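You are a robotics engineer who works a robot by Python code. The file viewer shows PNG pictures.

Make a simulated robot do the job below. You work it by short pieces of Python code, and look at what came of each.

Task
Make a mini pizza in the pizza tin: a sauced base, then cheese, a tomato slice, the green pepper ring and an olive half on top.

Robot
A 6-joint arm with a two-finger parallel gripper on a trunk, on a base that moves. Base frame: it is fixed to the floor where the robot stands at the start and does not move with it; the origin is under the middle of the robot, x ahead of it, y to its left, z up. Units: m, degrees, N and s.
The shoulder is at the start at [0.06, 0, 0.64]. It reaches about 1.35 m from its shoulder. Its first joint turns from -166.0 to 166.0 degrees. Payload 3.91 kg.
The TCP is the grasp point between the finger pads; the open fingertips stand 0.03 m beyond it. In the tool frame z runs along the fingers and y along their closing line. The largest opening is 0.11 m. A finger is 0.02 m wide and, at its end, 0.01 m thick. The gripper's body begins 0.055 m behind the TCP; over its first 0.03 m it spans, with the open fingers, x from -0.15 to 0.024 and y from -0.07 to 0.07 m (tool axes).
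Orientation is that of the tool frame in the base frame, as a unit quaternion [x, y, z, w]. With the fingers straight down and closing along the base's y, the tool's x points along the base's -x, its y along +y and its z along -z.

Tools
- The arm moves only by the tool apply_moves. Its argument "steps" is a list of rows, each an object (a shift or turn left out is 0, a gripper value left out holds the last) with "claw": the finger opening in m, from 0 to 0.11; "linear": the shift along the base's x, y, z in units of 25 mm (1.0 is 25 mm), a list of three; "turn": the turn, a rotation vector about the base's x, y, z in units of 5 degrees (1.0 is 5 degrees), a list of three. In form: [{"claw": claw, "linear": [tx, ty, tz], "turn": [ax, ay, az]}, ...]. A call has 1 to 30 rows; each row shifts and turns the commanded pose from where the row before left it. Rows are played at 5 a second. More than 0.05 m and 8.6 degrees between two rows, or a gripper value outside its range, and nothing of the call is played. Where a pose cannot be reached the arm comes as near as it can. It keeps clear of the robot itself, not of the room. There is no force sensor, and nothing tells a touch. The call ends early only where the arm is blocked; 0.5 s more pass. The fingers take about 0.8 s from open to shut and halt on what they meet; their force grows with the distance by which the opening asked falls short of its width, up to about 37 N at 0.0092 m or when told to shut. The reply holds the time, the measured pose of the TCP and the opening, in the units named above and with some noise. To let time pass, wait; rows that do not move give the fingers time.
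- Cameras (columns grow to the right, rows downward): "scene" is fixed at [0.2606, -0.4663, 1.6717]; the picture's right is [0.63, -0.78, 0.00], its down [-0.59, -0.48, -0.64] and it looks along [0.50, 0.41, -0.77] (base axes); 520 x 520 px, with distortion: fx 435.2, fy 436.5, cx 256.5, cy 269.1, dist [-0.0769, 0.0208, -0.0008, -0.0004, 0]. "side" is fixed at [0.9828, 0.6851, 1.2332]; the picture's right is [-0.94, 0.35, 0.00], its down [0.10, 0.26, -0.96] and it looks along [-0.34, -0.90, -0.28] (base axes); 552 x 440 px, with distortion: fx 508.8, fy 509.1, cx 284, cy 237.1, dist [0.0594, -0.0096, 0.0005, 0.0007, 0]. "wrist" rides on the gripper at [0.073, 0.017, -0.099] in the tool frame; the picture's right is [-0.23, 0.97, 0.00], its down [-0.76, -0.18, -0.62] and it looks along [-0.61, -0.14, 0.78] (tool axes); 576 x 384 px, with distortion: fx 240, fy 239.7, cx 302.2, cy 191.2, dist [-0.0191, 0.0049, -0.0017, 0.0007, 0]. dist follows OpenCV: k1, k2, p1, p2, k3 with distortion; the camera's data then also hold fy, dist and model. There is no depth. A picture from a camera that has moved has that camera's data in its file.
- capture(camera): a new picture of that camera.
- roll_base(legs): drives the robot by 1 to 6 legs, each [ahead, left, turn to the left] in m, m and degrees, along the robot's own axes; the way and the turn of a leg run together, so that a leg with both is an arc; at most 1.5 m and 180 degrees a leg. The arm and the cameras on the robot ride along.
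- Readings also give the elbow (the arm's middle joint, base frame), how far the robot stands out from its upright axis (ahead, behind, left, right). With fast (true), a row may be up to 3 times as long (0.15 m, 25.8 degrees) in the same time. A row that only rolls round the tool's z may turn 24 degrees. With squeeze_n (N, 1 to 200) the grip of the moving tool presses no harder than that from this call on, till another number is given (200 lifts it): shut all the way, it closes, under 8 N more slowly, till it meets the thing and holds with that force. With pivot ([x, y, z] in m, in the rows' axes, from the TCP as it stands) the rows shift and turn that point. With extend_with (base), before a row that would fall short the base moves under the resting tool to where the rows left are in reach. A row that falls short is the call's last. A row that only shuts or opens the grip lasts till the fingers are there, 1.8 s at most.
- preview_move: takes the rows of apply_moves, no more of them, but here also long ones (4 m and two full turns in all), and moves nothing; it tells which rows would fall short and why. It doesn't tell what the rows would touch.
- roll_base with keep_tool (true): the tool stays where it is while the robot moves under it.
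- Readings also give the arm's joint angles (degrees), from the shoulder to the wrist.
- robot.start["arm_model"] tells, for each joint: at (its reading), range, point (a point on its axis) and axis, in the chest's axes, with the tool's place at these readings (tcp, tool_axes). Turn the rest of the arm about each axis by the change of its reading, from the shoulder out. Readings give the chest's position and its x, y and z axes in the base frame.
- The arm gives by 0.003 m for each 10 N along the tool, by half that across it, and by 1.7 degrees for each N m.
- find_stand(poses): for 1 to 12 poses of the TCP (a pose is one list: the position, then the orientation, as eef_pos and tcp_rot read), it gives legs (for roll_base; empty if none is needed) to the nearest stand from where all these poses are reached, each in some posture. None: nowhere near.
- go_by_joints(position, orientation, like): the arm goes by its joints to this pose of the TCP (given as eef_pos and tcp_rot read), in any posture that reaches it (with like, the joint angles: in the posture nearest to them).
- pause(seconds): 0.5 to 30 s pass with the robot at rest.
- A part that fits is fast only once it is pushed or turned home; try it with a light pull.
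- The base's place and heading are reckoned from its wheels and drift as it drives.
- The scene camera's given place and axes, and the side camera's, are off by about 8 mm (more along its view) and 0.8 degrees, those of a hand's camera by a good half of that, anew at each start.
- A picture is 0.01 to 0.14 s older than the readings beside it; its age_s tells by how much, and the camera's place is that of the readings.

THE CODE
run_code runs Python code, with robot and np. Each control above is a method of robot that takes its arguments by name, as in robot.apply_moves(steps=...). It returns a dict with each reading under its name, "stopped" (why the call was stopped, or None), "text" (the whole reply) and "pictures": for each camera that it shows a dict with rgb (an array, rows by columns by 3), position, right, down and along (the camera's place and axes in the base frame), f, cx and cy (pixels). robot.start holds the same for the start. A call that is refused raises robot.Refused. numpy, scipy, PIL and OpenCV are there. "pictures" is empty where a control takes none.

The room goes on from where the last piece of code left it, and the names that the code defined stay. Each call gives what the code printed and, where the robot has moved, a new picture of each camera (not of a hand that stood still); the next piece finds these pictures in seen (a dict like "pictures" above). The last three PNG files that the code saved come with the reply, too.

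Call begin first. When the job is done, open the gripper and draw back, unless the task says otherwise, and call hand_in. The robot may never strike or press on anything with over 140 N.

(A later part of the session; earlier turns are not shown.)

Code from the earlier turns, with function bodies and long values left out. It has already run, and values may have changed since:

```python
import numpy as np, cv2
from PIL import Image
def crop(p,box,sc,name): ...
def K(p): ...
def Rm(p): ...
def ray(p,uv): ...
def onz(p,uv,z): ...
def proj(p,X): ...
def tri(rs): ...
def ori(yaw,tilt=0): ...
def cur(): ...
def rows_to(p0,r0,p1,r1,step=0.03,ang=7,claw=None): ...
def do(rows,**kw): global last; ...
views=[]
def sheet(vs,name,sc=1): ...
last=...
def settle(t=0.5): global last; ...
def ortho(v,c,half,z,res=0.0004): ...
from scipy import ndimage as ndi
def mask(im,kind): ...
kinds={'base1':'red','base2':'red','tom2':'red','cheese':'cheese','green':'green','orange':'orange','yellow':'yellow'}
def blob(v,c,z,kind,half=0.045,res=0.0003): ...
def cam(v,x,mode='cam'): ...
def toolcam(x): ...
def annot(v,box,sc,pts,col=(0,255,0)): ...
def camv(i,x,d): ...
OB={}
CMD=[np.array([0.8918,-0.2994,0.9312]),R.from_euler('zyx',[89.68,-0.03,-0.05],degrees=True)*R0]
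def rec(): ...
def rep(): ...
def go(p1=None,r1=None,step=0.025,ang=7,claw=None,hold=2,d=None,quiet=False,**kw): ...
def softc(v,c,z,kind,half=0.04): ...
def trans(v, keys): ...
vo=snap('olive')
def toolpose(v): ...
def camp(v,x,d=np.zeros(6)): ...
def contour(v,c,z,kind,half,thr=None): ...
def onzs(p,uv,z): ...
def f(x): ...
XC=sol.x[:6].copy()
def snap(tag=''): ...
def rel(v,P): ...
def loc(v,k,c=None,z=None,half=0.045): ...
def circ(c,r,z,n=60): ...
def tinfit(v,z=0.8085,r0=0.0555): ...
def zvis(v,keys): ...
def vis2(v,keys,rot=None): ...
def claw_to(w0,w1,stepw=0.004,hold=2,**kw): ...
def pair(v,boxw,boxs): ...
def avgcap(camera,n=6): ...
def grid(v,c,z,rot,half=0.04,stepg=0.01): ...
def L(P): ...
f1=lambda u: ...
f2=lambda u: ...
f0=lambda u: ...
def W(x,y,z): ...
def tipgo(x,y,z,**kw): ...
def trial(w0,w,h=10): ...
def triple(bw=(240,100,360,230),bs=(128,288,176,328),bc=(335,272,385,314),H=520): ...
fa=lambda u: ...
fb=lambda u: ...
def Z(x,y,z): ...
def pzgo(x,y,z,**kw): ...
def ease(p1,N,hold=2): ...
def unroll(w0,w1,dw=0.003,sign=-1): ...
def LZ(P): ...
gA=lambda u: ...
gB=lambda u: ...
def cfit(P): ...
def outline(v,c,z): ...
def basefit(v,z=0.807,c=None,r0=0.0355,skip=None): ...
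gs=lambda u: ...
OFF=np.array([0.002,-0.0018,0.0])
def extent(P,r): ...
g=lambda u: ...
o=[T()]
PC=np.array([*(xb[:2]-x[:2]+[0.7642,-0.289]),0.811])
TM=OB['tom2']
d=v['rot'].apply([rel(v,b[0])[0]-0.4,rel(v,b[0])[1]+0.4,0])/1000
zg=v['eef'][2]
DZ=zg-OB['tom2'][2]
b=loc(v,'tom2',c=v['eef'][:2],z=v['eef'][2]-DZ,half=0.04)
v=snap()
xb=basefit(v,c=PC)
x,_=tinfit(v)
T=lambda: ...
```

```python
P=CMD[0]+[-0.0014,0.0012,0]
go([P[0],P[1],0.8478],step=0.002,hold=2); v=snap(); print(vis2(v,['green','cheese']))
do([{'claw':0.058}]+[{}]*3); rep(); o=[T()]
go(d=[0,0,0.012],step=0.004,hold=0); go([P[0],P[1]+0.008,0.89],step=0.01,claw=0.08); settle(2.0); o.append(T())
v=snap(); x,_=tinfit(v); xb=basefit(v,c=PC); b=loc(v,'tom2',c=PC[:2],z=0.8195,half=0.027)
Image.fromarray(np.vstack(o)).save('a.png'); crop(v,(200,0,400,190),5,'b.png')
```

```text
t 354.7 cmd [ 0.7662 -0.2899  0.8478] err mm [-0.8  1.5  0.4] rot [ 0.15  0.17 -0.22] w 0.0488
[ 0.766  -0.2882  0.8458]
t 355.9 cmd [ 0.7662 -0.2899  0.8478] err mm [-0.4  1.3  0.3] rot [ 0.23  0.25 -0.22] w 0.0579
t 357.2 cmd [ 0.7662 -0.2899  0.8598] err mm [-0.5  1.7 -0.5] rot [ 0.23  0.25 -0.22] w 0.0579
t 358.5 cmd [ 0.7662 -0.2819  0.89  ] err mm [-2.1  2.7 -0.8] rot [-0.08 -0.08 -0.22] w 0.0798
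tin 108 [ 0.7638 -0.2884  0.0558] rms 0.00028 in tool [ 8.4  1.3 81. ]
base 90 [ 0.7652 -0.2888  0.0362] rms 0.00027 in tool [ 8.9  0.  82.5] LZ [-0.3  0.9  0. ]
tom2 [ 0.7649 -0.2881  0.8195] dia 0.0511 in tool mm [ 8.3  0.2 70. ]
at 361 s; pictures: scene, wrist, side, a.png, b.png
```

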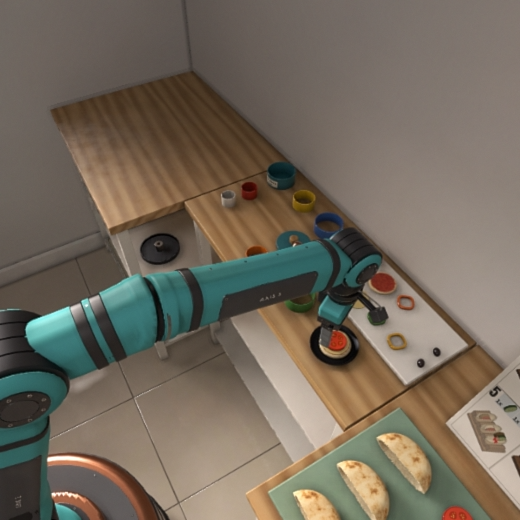

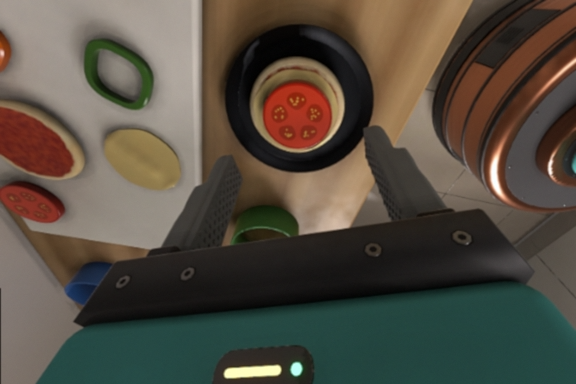

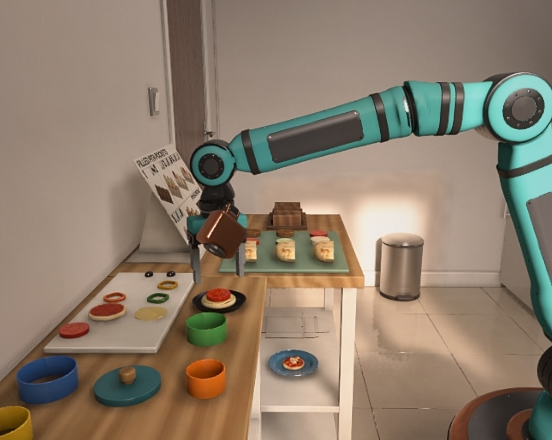

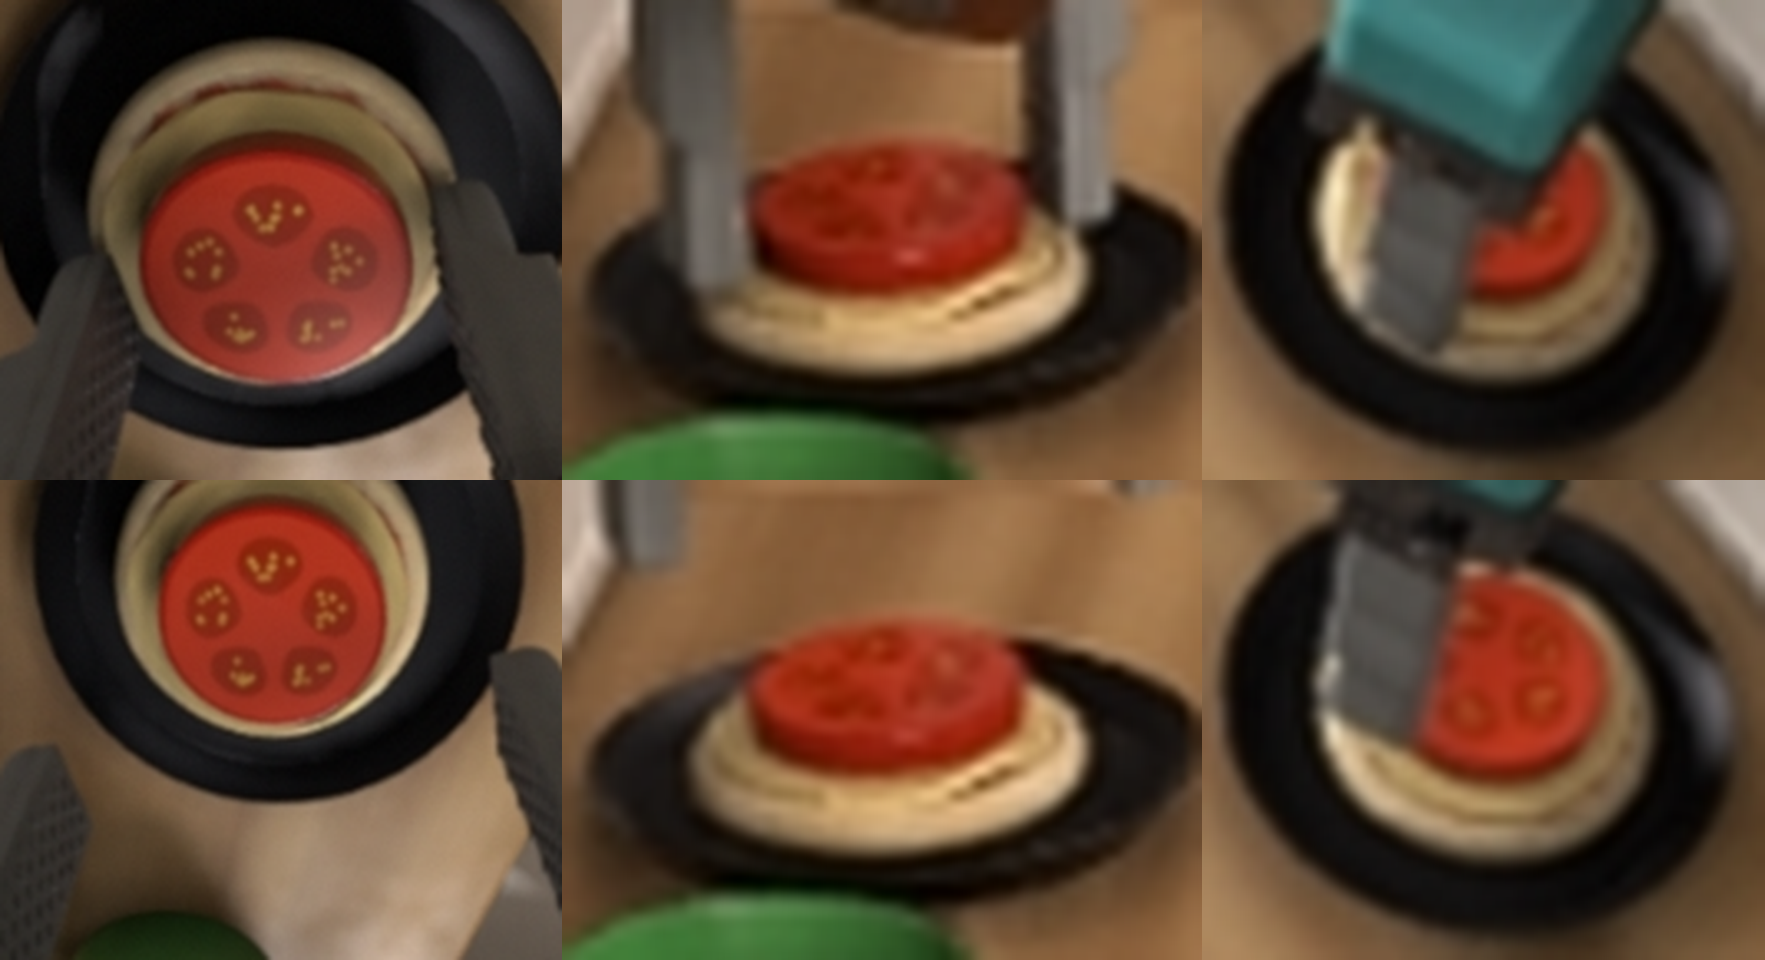

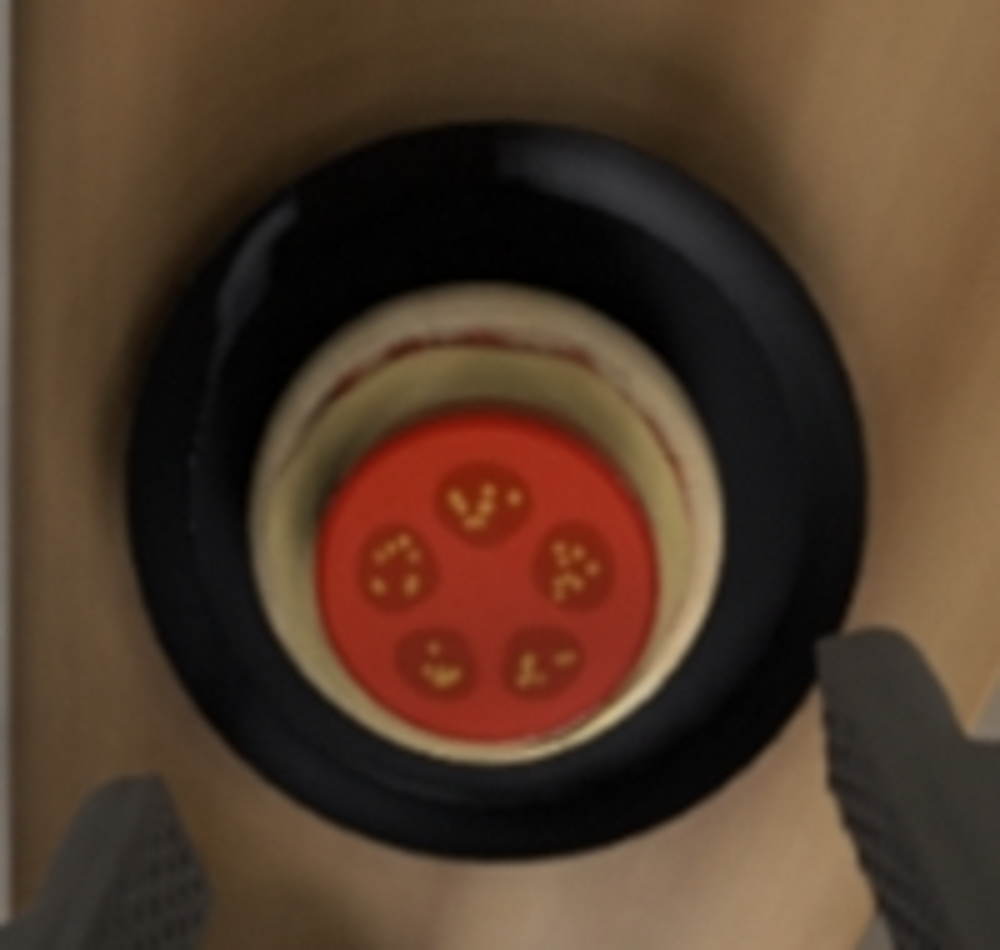

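```python
TC=np.array([0.7653,-0.2888,0.8195])
GR=OB['green']
go(np.array([GR[0],GR[1],0.875])+OFF,ori(60),step=0.02,claw=0.06,squeeze_n=200); settle()
v=snap(); b=loc(v,'green',half=0.035)
def shape(v,c,z,kind,half=0.035):
    im,Xs,Ys=ortho(v,c,half,z,0.0002); m0=ndi.binary_opening(mask(im,kind),iterations=2); m=ndi.binary_fill_holes(m0); Lb,_=ndi.label(m); mm=Lb==Lb[len(Lb)//2,len(Lb)//2]
    P=np.c_[Xs[mm],Ys[mm]]; c=P.mean(0); Q=P-c
    ang=np.arange(0,180,5); wd=[np.ptp(Q@[np.cos(np.radians(a)),np.sin(np.radians(a))]) for a in ang]
    return c,dict(zip(ang.tolist(),(np.array(wd)*1000).round(1).tolist())),im
c,wd,im=shape(v,GR[:2],0.8145,'green'); print(c,wd); Image.fromarray(im).resize((900,900),Image.BICUBIC).save('a.png')
```

```text
t 362.5 cmd [ 0.8846 -0.3335  0.875 ] err mm [-1.8  2.1 -1. ] rot [-0.04 -0.16  0.  ] w 0.0596
green [ 0.8832 -0.3316  0.8144] dia 0.0435 in tool mm [-0.6 -0.  59.1]
[ 0.8832 -0.3316] {0: 45.4, 5: 45.6, 10: 45.7, 15: 45.7, 20: 45.4, 25: 45.0, 30: 44.4, 35: 43.7, 40: 43.0, 45: 42.3, 50: 41.9, 55: 42.1, 60: 42.9, 65: 43.7, 70: 44.2, 75: 44.7, 80: 45.1, 85: 45.3, 90: 45.4, 95: 45.6, 100: 45.4, 105: 45.1, 110: 44.8, 115: 44.2, 120: 43.6, 125: 42.9, 130: 42.1, 135: 41.3, 140: 41.0, 145: 41.3, 150: 42.0, 155: 42.6, 160: 43.3, 165: 44.1, 170: 44.7, 175: 45.1}
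at 363 s; pictures: scene, wrist, side, a.png
```

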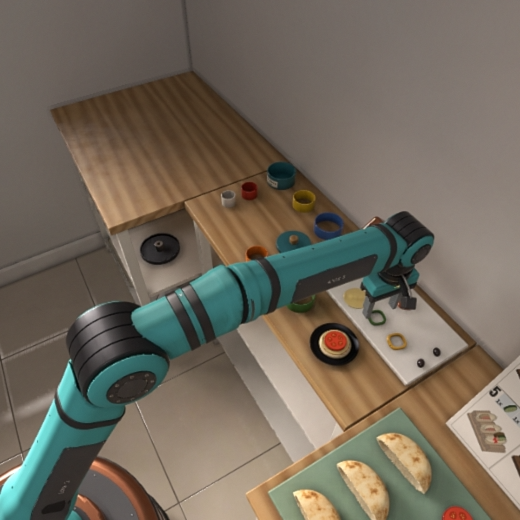

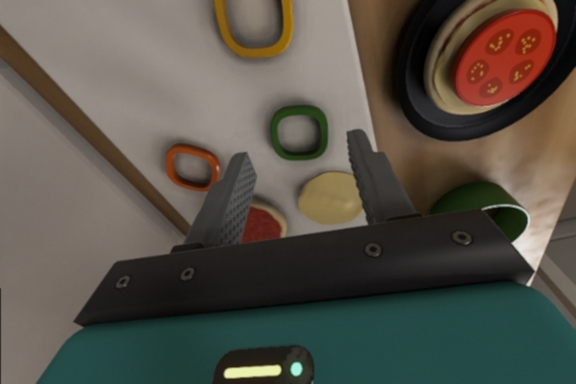

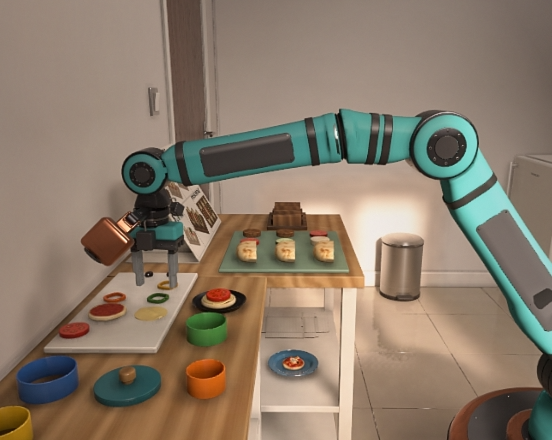

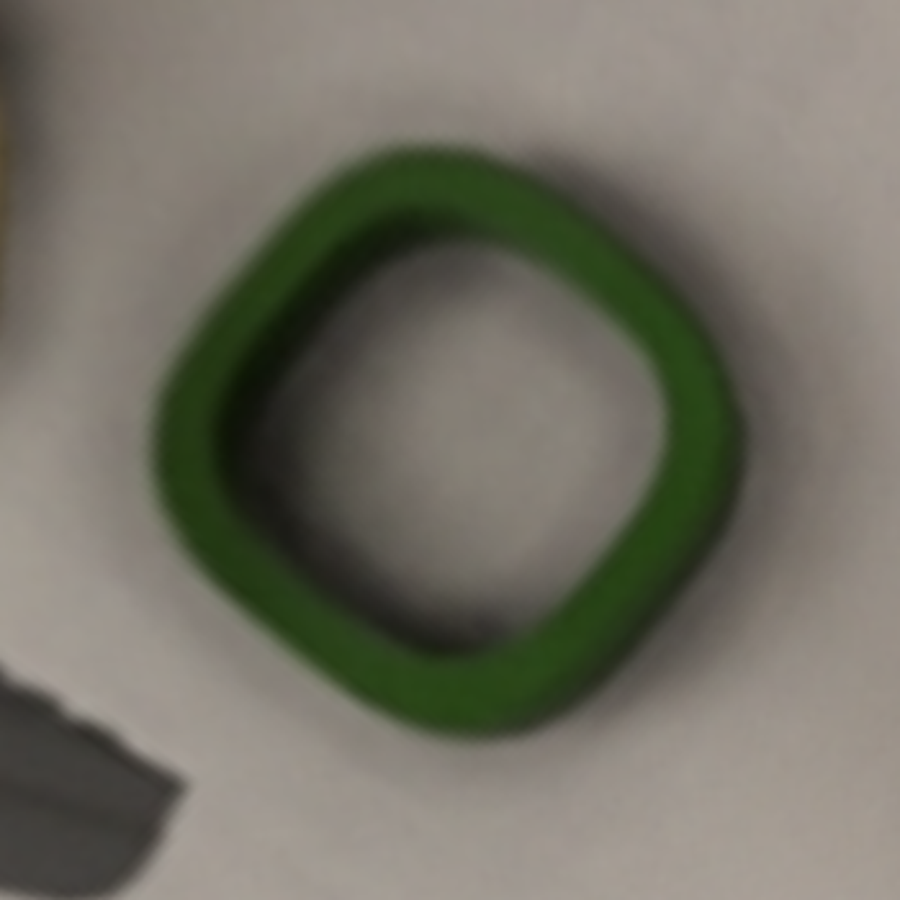

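```python
go(np.array([0.8832,-0.3316,0.855])+OFF,ori(50),step=0.006,claw=0.054); settle(); v=snap(); b=loc(v,'green',half=0.03)
d=v['rot'].apply([rel(v,b[0])[0],rel(v,b[0])[1]+0.4,0])/1000; d[2]=0
go([*(CMD[0]+d)[:2],0.8438],step=0.003); v=snap(); b=loc(v,'green',half=0.03); print(v['eef'])
do([{'claw':0.036}]+[{}]*5,squeeze_n=3.5); rep(); settle(0.6); rep()
v=snap(); b=loc(v,'green',half=0.03); zg=v['eef'][2]; DZ=zg-OB['green'][2]; print(zg); o=[pair(v,(200,80,400,230),(120,270,200,330))]
go(d=[0,0,0.010],step=0.003,hold=0); go(d=[0,0,0.028],step=0.008); settle()
v=snap(); b=loc(v,'green',c=v['eef'][:2],z=v['eef'][2]-DZ,half=0.03); o.append(pair(v,(200,80,400,230),(120,255,200,315)))
Image.fromarray(np.vstack(o)).save('a.png')
```

```text
t 364.2 cmd [ 0.8852 -0.3334  0.855 ] err mm [-2.7 -0.7 -1. ] rot [0.21 0.1  0.31] w 0.0536
green [ 0.8821 -0.3315  0.8144] dia 0.0434 in tool mm [-1.4  1.3 39.1]
t 366.0 cmd [ 0.8848 -0.3312  0.8438] err mm [-2.3  1.6 -0.7] rot [0.21 0.1  0.31] w 0.0536
green [ 0.8832 -0.3314  0.8144] dia 0.0441 in tool mm [ 1.3 -1.6 28.9]
[ 0.8828 -0.3296  0.8434]
t 369.4 cmd [ 0.8848 -0.3312  0.8438] err mm [-1.3  1.8 -1.6] rot [ 0.1   0.05 -0.2 ] w 0.0403
t 370.0 cmd [ 0.8848 -0.3312  0.8438] err mm [-1.3  1.8 -1.6] rot [ 0.1   0.05 -0.2 ] w 0.0403
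green [ 0.8826 -0.3315  0.8144] dia 0.0439 in tool mm [ 1.9 -0.4 28. ]
0.8424310856084039
t 371.2 cmd [ 0.8848 -0.3312  0.8538] err mm [-1.8  2.  -0.1] rot [ 0.06  0.15 -0.2 ] w 0.0403
t 372.5 cmd [ 0.8848 -0.3312  0.8818] err mm [-2.5  1.9 -0.1] rot [ 0.1   0.05 -0.2 ] w 0.0403
green [ 0.8816 -0.331   0.8532] dia 0.0433 in tool mm [ 1.8 -0.6 28. ]
at 373 s; pictures: scene, wrist, side, a.png
```

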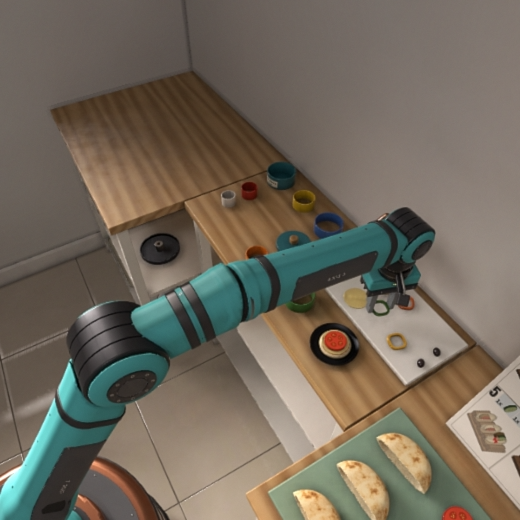

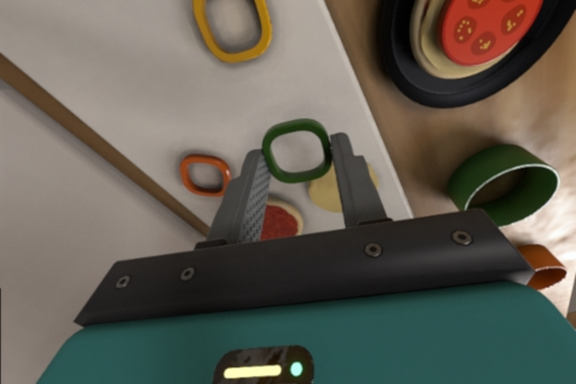

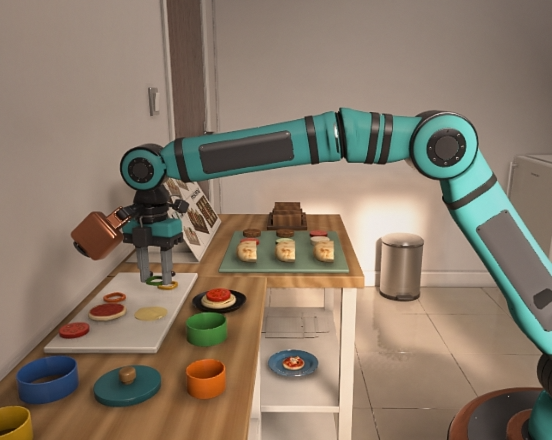

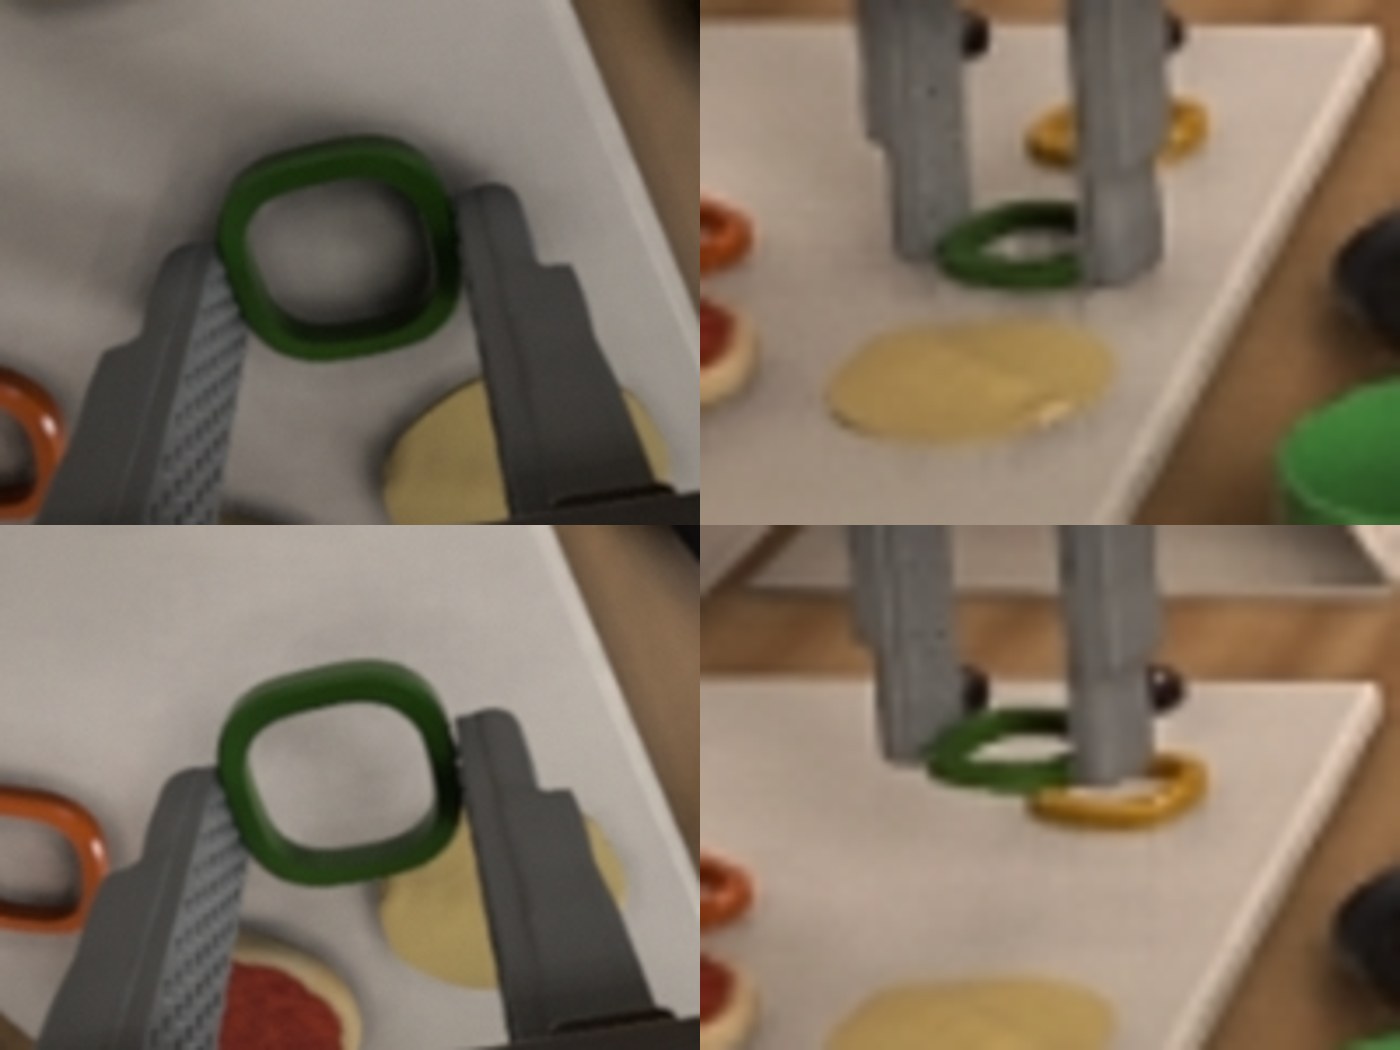

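```python
off=ori(50).apply([0.0018,-0.0005,0]); off[2]=0
go(d=[0,0,0.008],hold=0,quiet=True)
ease(np.array([TC[0],TC[1],0.89])-off+OFF,14); go(np.array([TC[0],TC[1],0.861])-off+OFF,step=0.005); settle()
v=snap(); x,_=tinfit(v); xb=basefit(v,c=PC)
T=lambda: triple(bw=(215,75,385,220),bs=(190,274,246,316),bc=(308,320,362,366),H=480)
Image.fromarray(T()).save('a.png')
annot(v,(220,80,380,210),7,[(proj(v,circ(TC,0.0245,0.8235)),(0,0,255))]).save('b.png')
```

```text
t 376.9 cmd [ 0.7681 -0.2889  0.89  ] err mm [-1.   1.2 -1.6] rot [ 0.1   0.05 -0.2 ] w 0.0403
t 378.6 cmd [ 0.7681 -0.2889  0.861 ] err mm [-4.6  0.8 -1.9] rot [ 0.06  0.15 -0.2 ] w 0.0403
tin 90 [ 0.7639 -0.2896  0.0558] rms 0.00013 in tool [ 1.3 -1.  50.2]
base 50 [ 0.7661 -0.2904  0.0365] rms 0.00091 in tool [ 0.5 -3.2 51.7] LZ [-2.2  1.1  0. ]
at 379 s; pictures: scene, wrist, side, a.png, b.png
```

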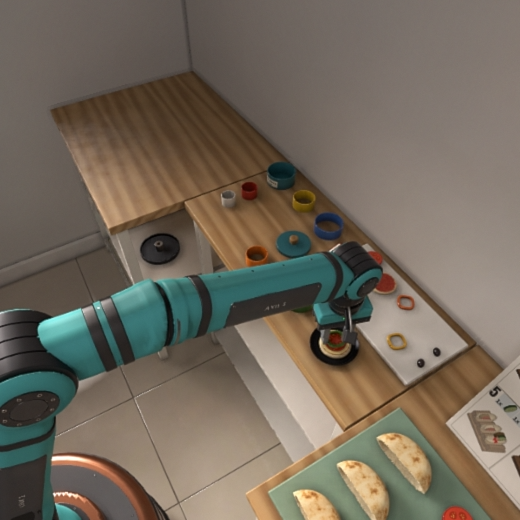

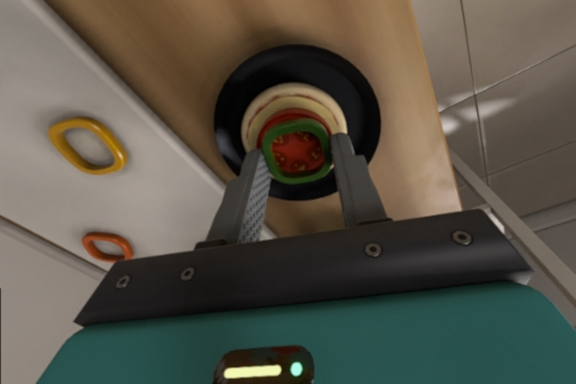

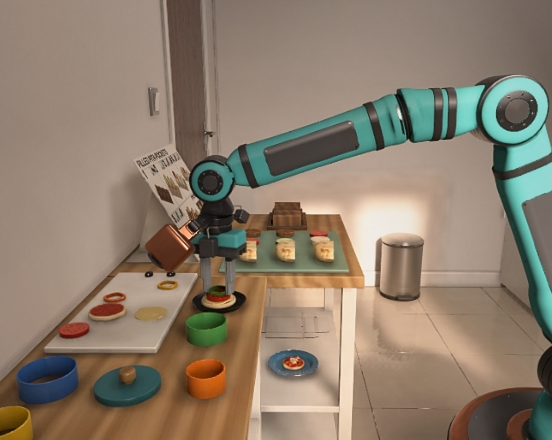

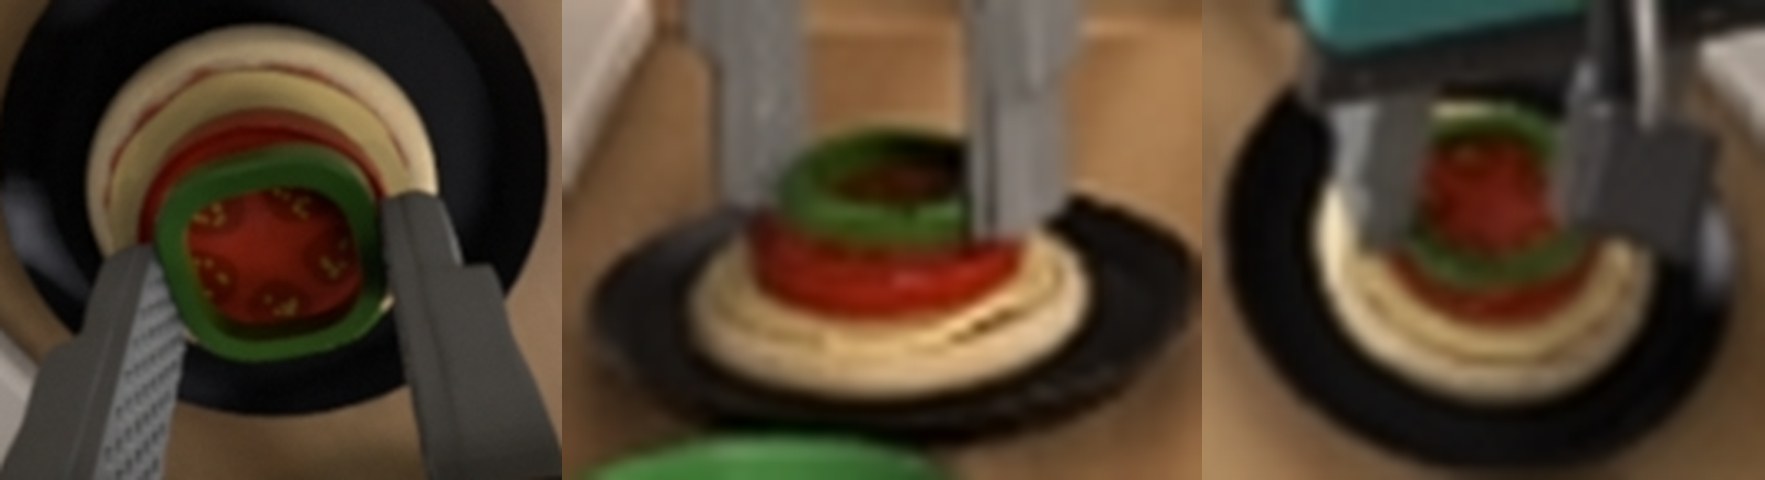

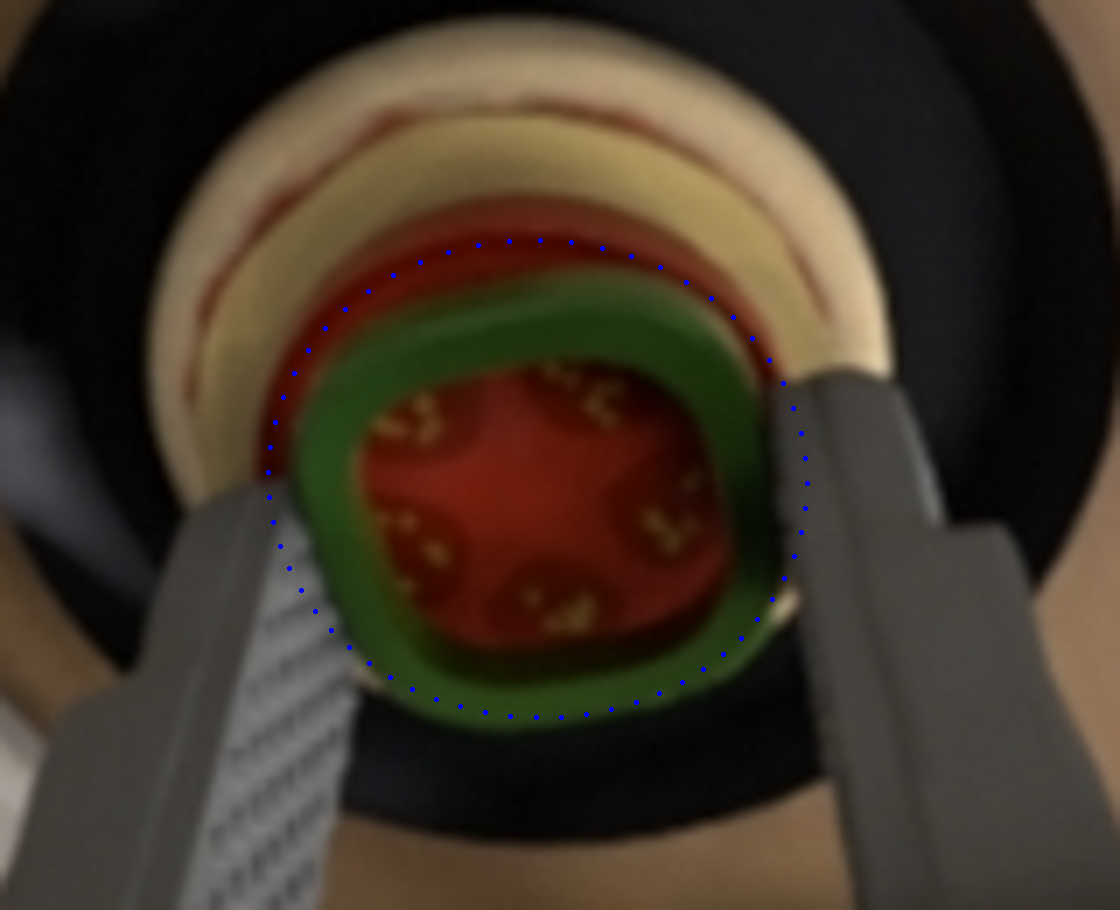

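```python
d=ori(50).apply([-0.0012,-0.0012,0]); P=CMD[0]+d
go([P[0],P[1],0.8568],step=0.0015,hold=2); v=snap(); x,_=tinfit(v); print(v['eef']); o=[T()]
if v['eef'][2]>0.8572: go([P[0],P[1],0.8558],hold=2)
do([{'claw':0.049}]+[{}]*3); rep(); o.append(T())
go(d=[0,0,0.012],step=0.004,hold=0); go([P[0]+0.004,P[1]+0.006,0.895],step=0.01,claw=0.075); settle(1.5); o.append(T())
v=snap(); x,_=tinfit(v); xb=basefit(v,c=PC); b=loc(v,'green',c=TC[:2],z=0.8265,half=0.03)
Image.fromarray(np.vstack(o)).save('a.png'); crop(v,(200,0,400,190),5,'b.png')
```

```text
t 380.5 cmd [ 0.7698 -0.2888  0.8568] err mm [-1.8  1.8 -0.3] rot [ 0.06  0.15 -0.2 ] w 0.0403
tin 94 [ 0.7648 -0.2892  0.0562] rms 0.00013 in tool [ 3.7  0.9 47.9]
[ 0.7679 -0.2871  0.8564]
t 381.9 cmd [ 0.7698 -0.2888  0.8568] err mm [-1.5  1.7 -0.4] rot [-0.16 -0.2  -0.2 ] w 0.0493
t 383.1 cmd [ 0.7698 -0.2888  0.8688] err mm [-1.2  1.3 -1.6] rot [-0.16 -0.2  -0.2 ] w 0.0493
t 384.2 cmd [ 0.7738 -0.2828  0.895 ] err mm [-2.8  0.7 -1.1] rot [-0.16 -0.2  -0.2 ] w 0.0753
tin 103 [ 0.7642 -0.2894  0.0557] rms 0.00015 in tool [ 9.6  0.4 85. ]
base 90 [ 0.7663 -0.2903  0.0363] rms 0.00023 in tool [ 9.  -1.8 86.5] LZ [-2.2  1.4  0. ]
green [ 0.7676 -0.2879  0.8265] dia 0.0424 in tool mm [ 6.3 -1.3 67. ]
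at 386 s; pictures: scene, wrist, side, a.png, b.png
```

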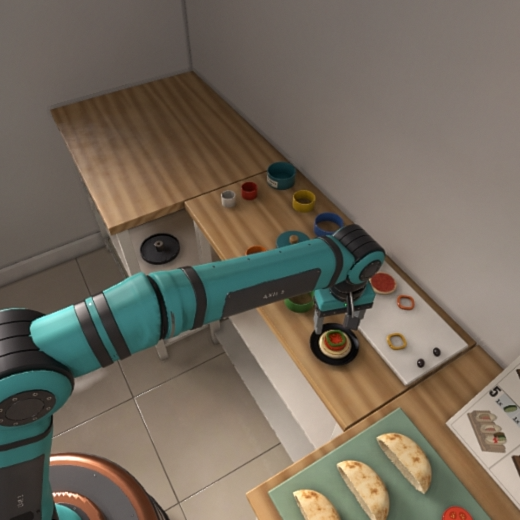

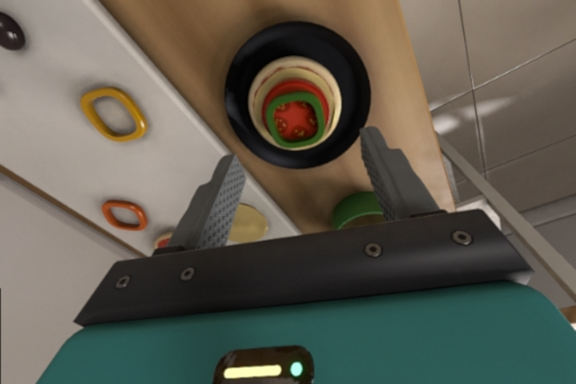

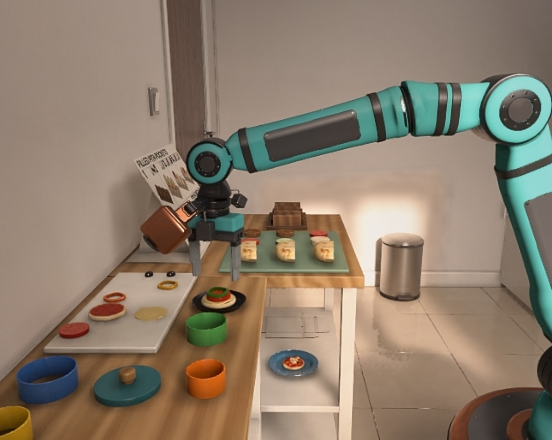

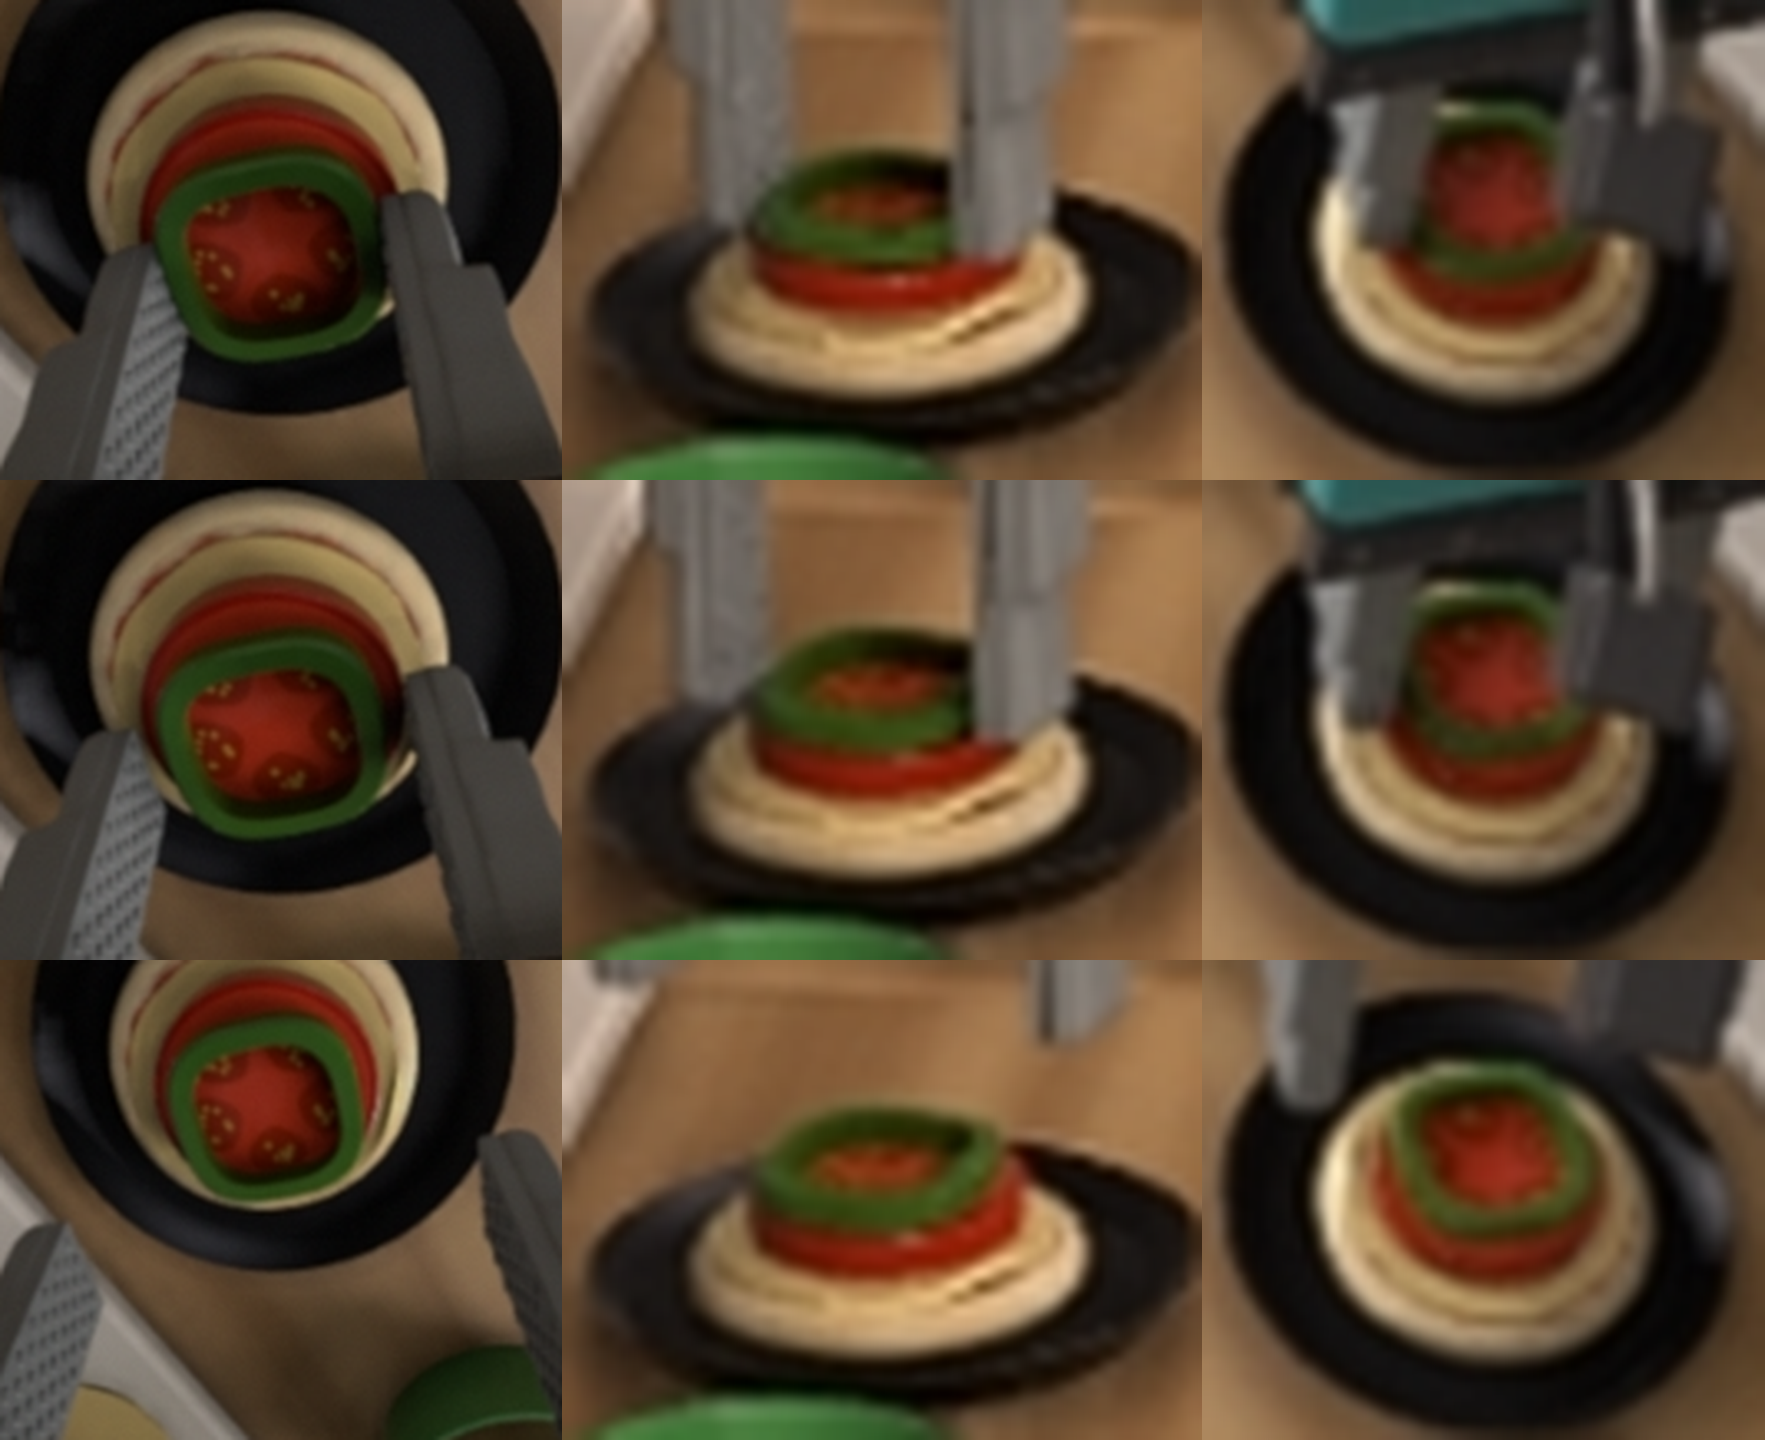

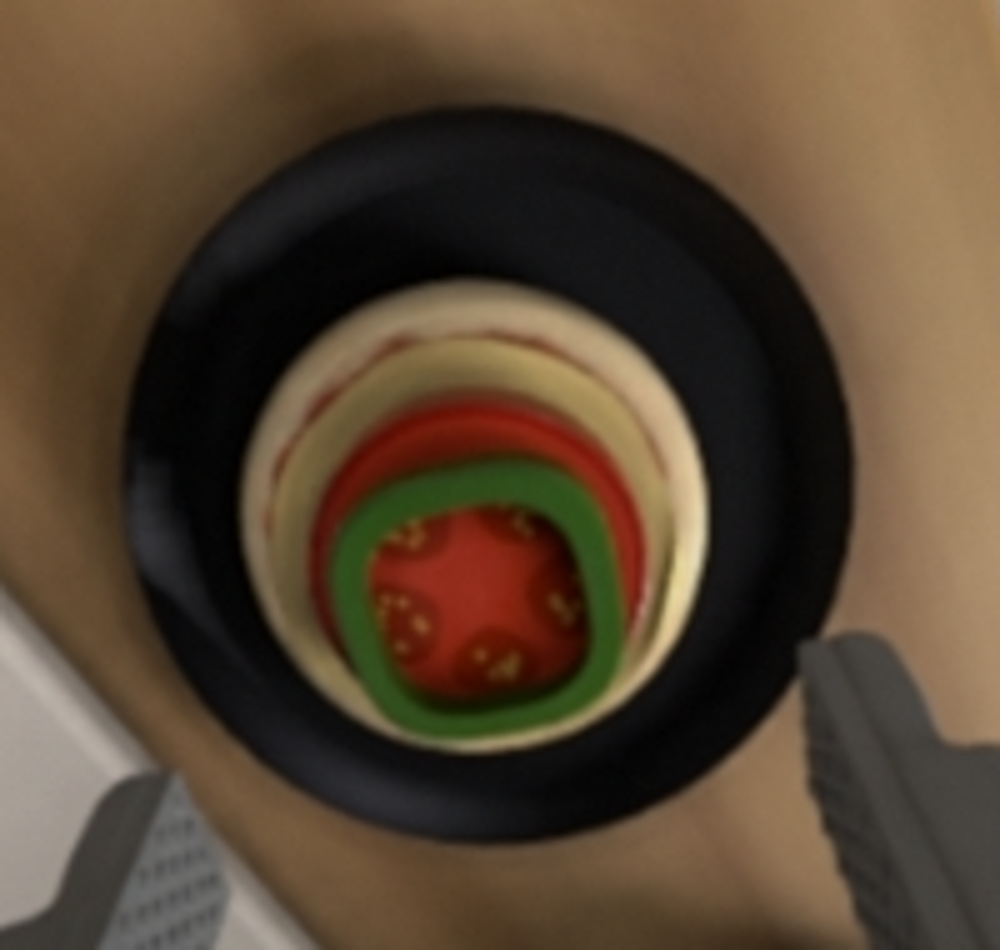

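```python
RC=np.array([0.7676,-0.2877,0.8265])
go(np.array([0.845,-0.455,0.875])+OFF,ori(85),step=0.02,claw=0.05,squeeze_n=200); settle()
v=snap(); vO1=v
kinds['ol']='dark'
def olive(v,c,z=0.8155):
    im,Xs,Ys=ortho(v,c,0.02,z,0.0001); S=im.astype(float).sum(-1); thr=(np.median(S)+np.percentile(S,5))/2*0.85
    m=ndi.binary_fill_holes(ndi.binary_opening(S<thr,iterations=4)); Lb,_=ndi.label(m); mm=Lb==Lb[len(Lb)//2,len(Lb)//2]
    P=np.c_[Xs[mm],Ys[mm]]; c=P.mean(0); w,U=np.linalg.eigh(np.cov((P-c).T))
    print('olive',c,'axes mm',(4*np.sqrt(w)*1000).round(1),'long dir',np.degrees(np.arctan2(U[1,1],U[0,1])).round(1)%180,'in tool',rel(v,[*c,z])); return np.array([*c,z]),im
a,im1=olive(v,(0.836,-0.468)); b,im2=olive(v,(0.884,-0.485))
for vv in (camp(vo,XC),camp(views[4],XC)): olive(vv,(0.836,-0.468)); olive(vv,(0.884,-0.485))
Image.fromarray(np.hstack([im1,im2])).save('a.png'); crop(v,(200,60,400,200),6,'b.png')
```

```text
t 388.3 cmd [ 0.847  -0.4568  0.875 ] err mm [-1.1  0.5 -0.4] rot [ 0.24 -0.09  0.06] w 0.0505
olive [ 0.8362 -0.469 ] axes mm [17.  21.5] long dir 13.400000000000006 in tool [13.5  8.8 58.1]
olive [ 0.8835 -0.485 ] axes mm [16.5 22.2] long dir 36.30000000000001 in tool [ 25.4 -39.7  58.2]
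olive [ 0.8355 -0.4674] axes mm [16.6 21.2] long dir 14.099999999999994 in tool [38.1 -7.5 74.3]
olive [ 0.8827 -0.4839] axes mm [16.5 21.9] long dir 29.099999999999994 in tool [ 35.7 -57.4  74.1]
olive [ 0.8356 -0.4672] axes mm [19.5 20.8] long dir 21.80000000000001 in tool [  69.  -155.1  135.5]
olive [ 0.8832 -0.484 ] axes mm [19.8 21.3] long dir 70.9 in tool [  27.3 -183.6  135.2]
at 389 s; pictures: scene, wrist, side, a.png, b.png
```

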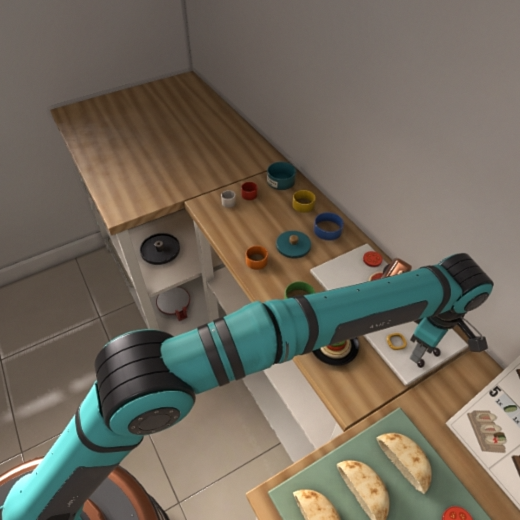

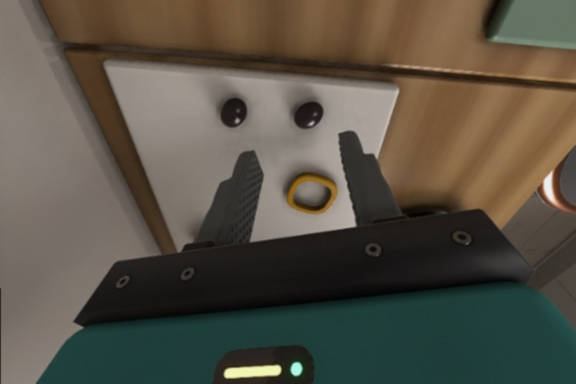

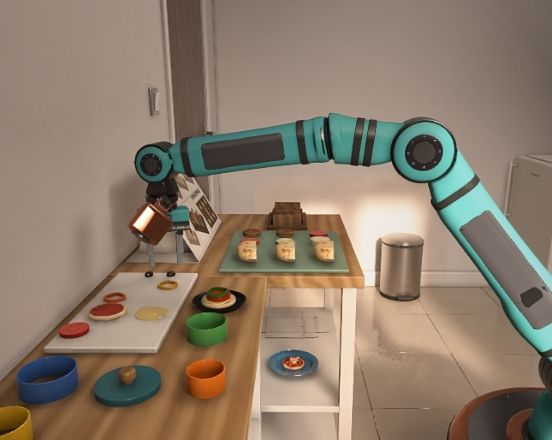

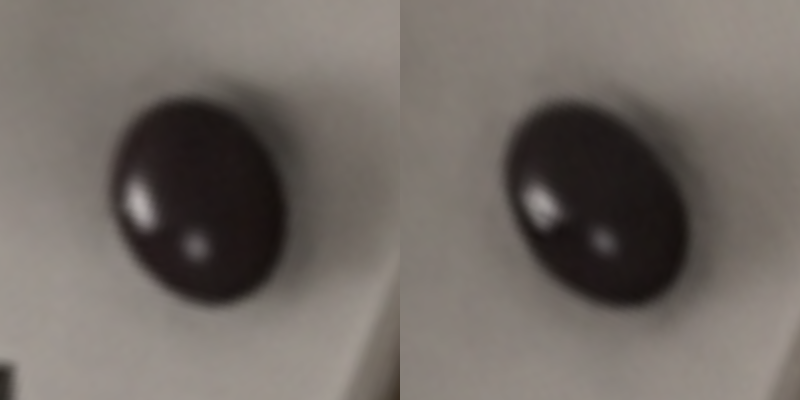

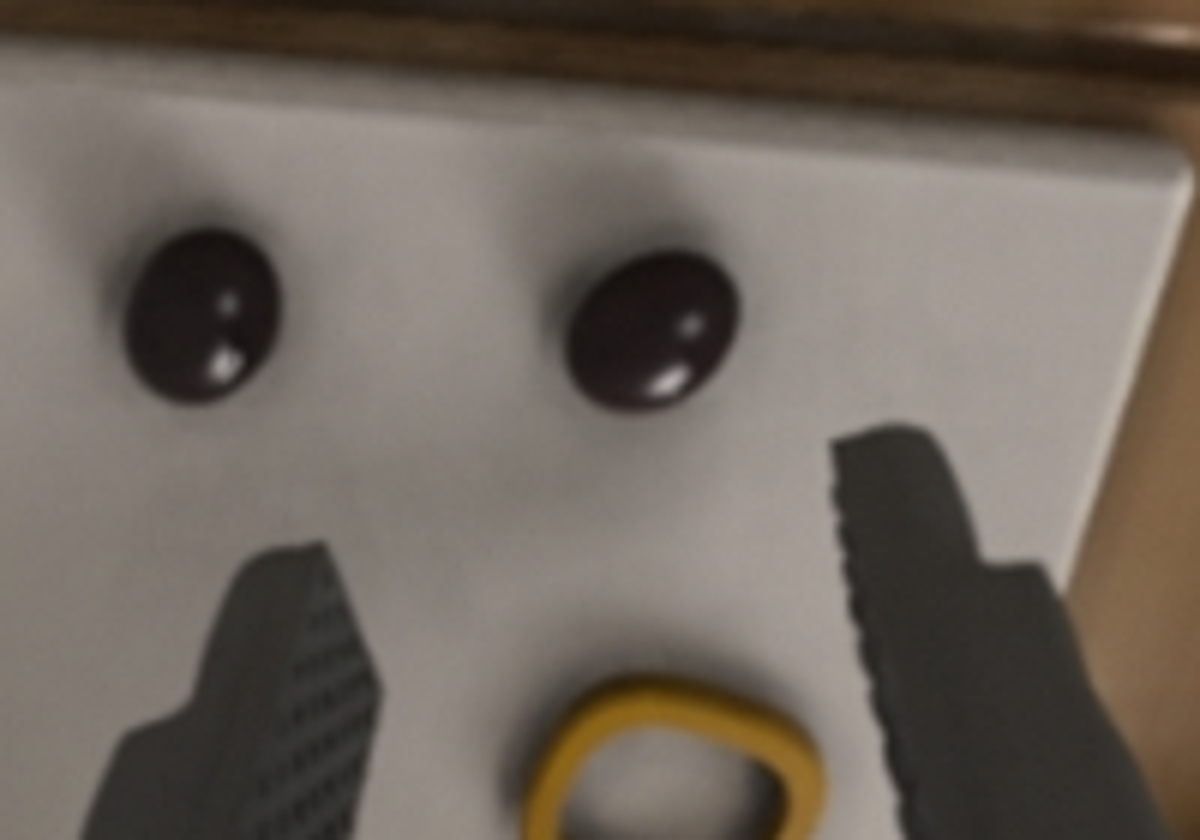

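```python
OL=np.array([0.8358,-0.468,0.8155]); extent([OL[0],OL[1],0.845],ori(-167))
go([0.80,-0.33,0.94],step=0.025,hold=0)
for yw in (5,-80,-167): go(None,ori(yw),ang=8,hold=0)
go(np.array([OL[0],OL[1],0.89])+OFF,step=0.02,claw=0.034); go(np.array([OL[0],OL[1],0.862])+OFF,step=0.008); settle()
v=snap(); a,im1=olive(v,OL[:2]); print(last['joint angles'])
crop(v,(220,80,380,200),7,'a.png')
```

```text
body n max 1.009 t min -0.199
   cam n max 1.05 t min -0.131
   copper n max 0.892 t min -0.219
   wrist n max 1.009 t min -0.188
t 390.8 cmd [ 0.8  -0.33  0.94] err mm [-2.5 -0.8 -1.2] rot [ 0.15 -0.17  0.06] w 0.0505
t 393.5 cmd [ 0.8  -0.33  0.94] err mm [-1.9 -0.5 -0.2] rot [ 0.01 -0.23 -0.07] w 0.0505
t 396.2 cmd [ 0.8  -0.33  0.94] err mm [-2.7  0.6 -1.2] rot [ 0.07  0.09 -0.18] w 0.0505
t 398.9 cmd [ 0.8  -0.33  0.94] err mm [-2.3 -0.4 -1.6] rot [ 0.24 -0.09 -0.03] w 0.0505
t 401.0 cmd [ 0.8378 -0.4698  0.89  ] err mm [-2.8 -1.   0. ] rot [ 0.34  0.04 -0.03] w 0.0341
t 402.3 cmd [ 0.8378 -0.4698  0.862 ] err mm [-2.7  1.3  0.4] rot [ 0.34  0.04 -0.03] w 0.0341
olive [ 0.8364 -0.47  ] axes mm [20.4 23.3] long dir 122.1 in tool [ 1.   1.1 46.9]
[31.3, 32.0, 0.0, 67.5, 0.3, 80.3, 135.7]
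at 403 s; pictures: scene, wrist, side, a.png
```

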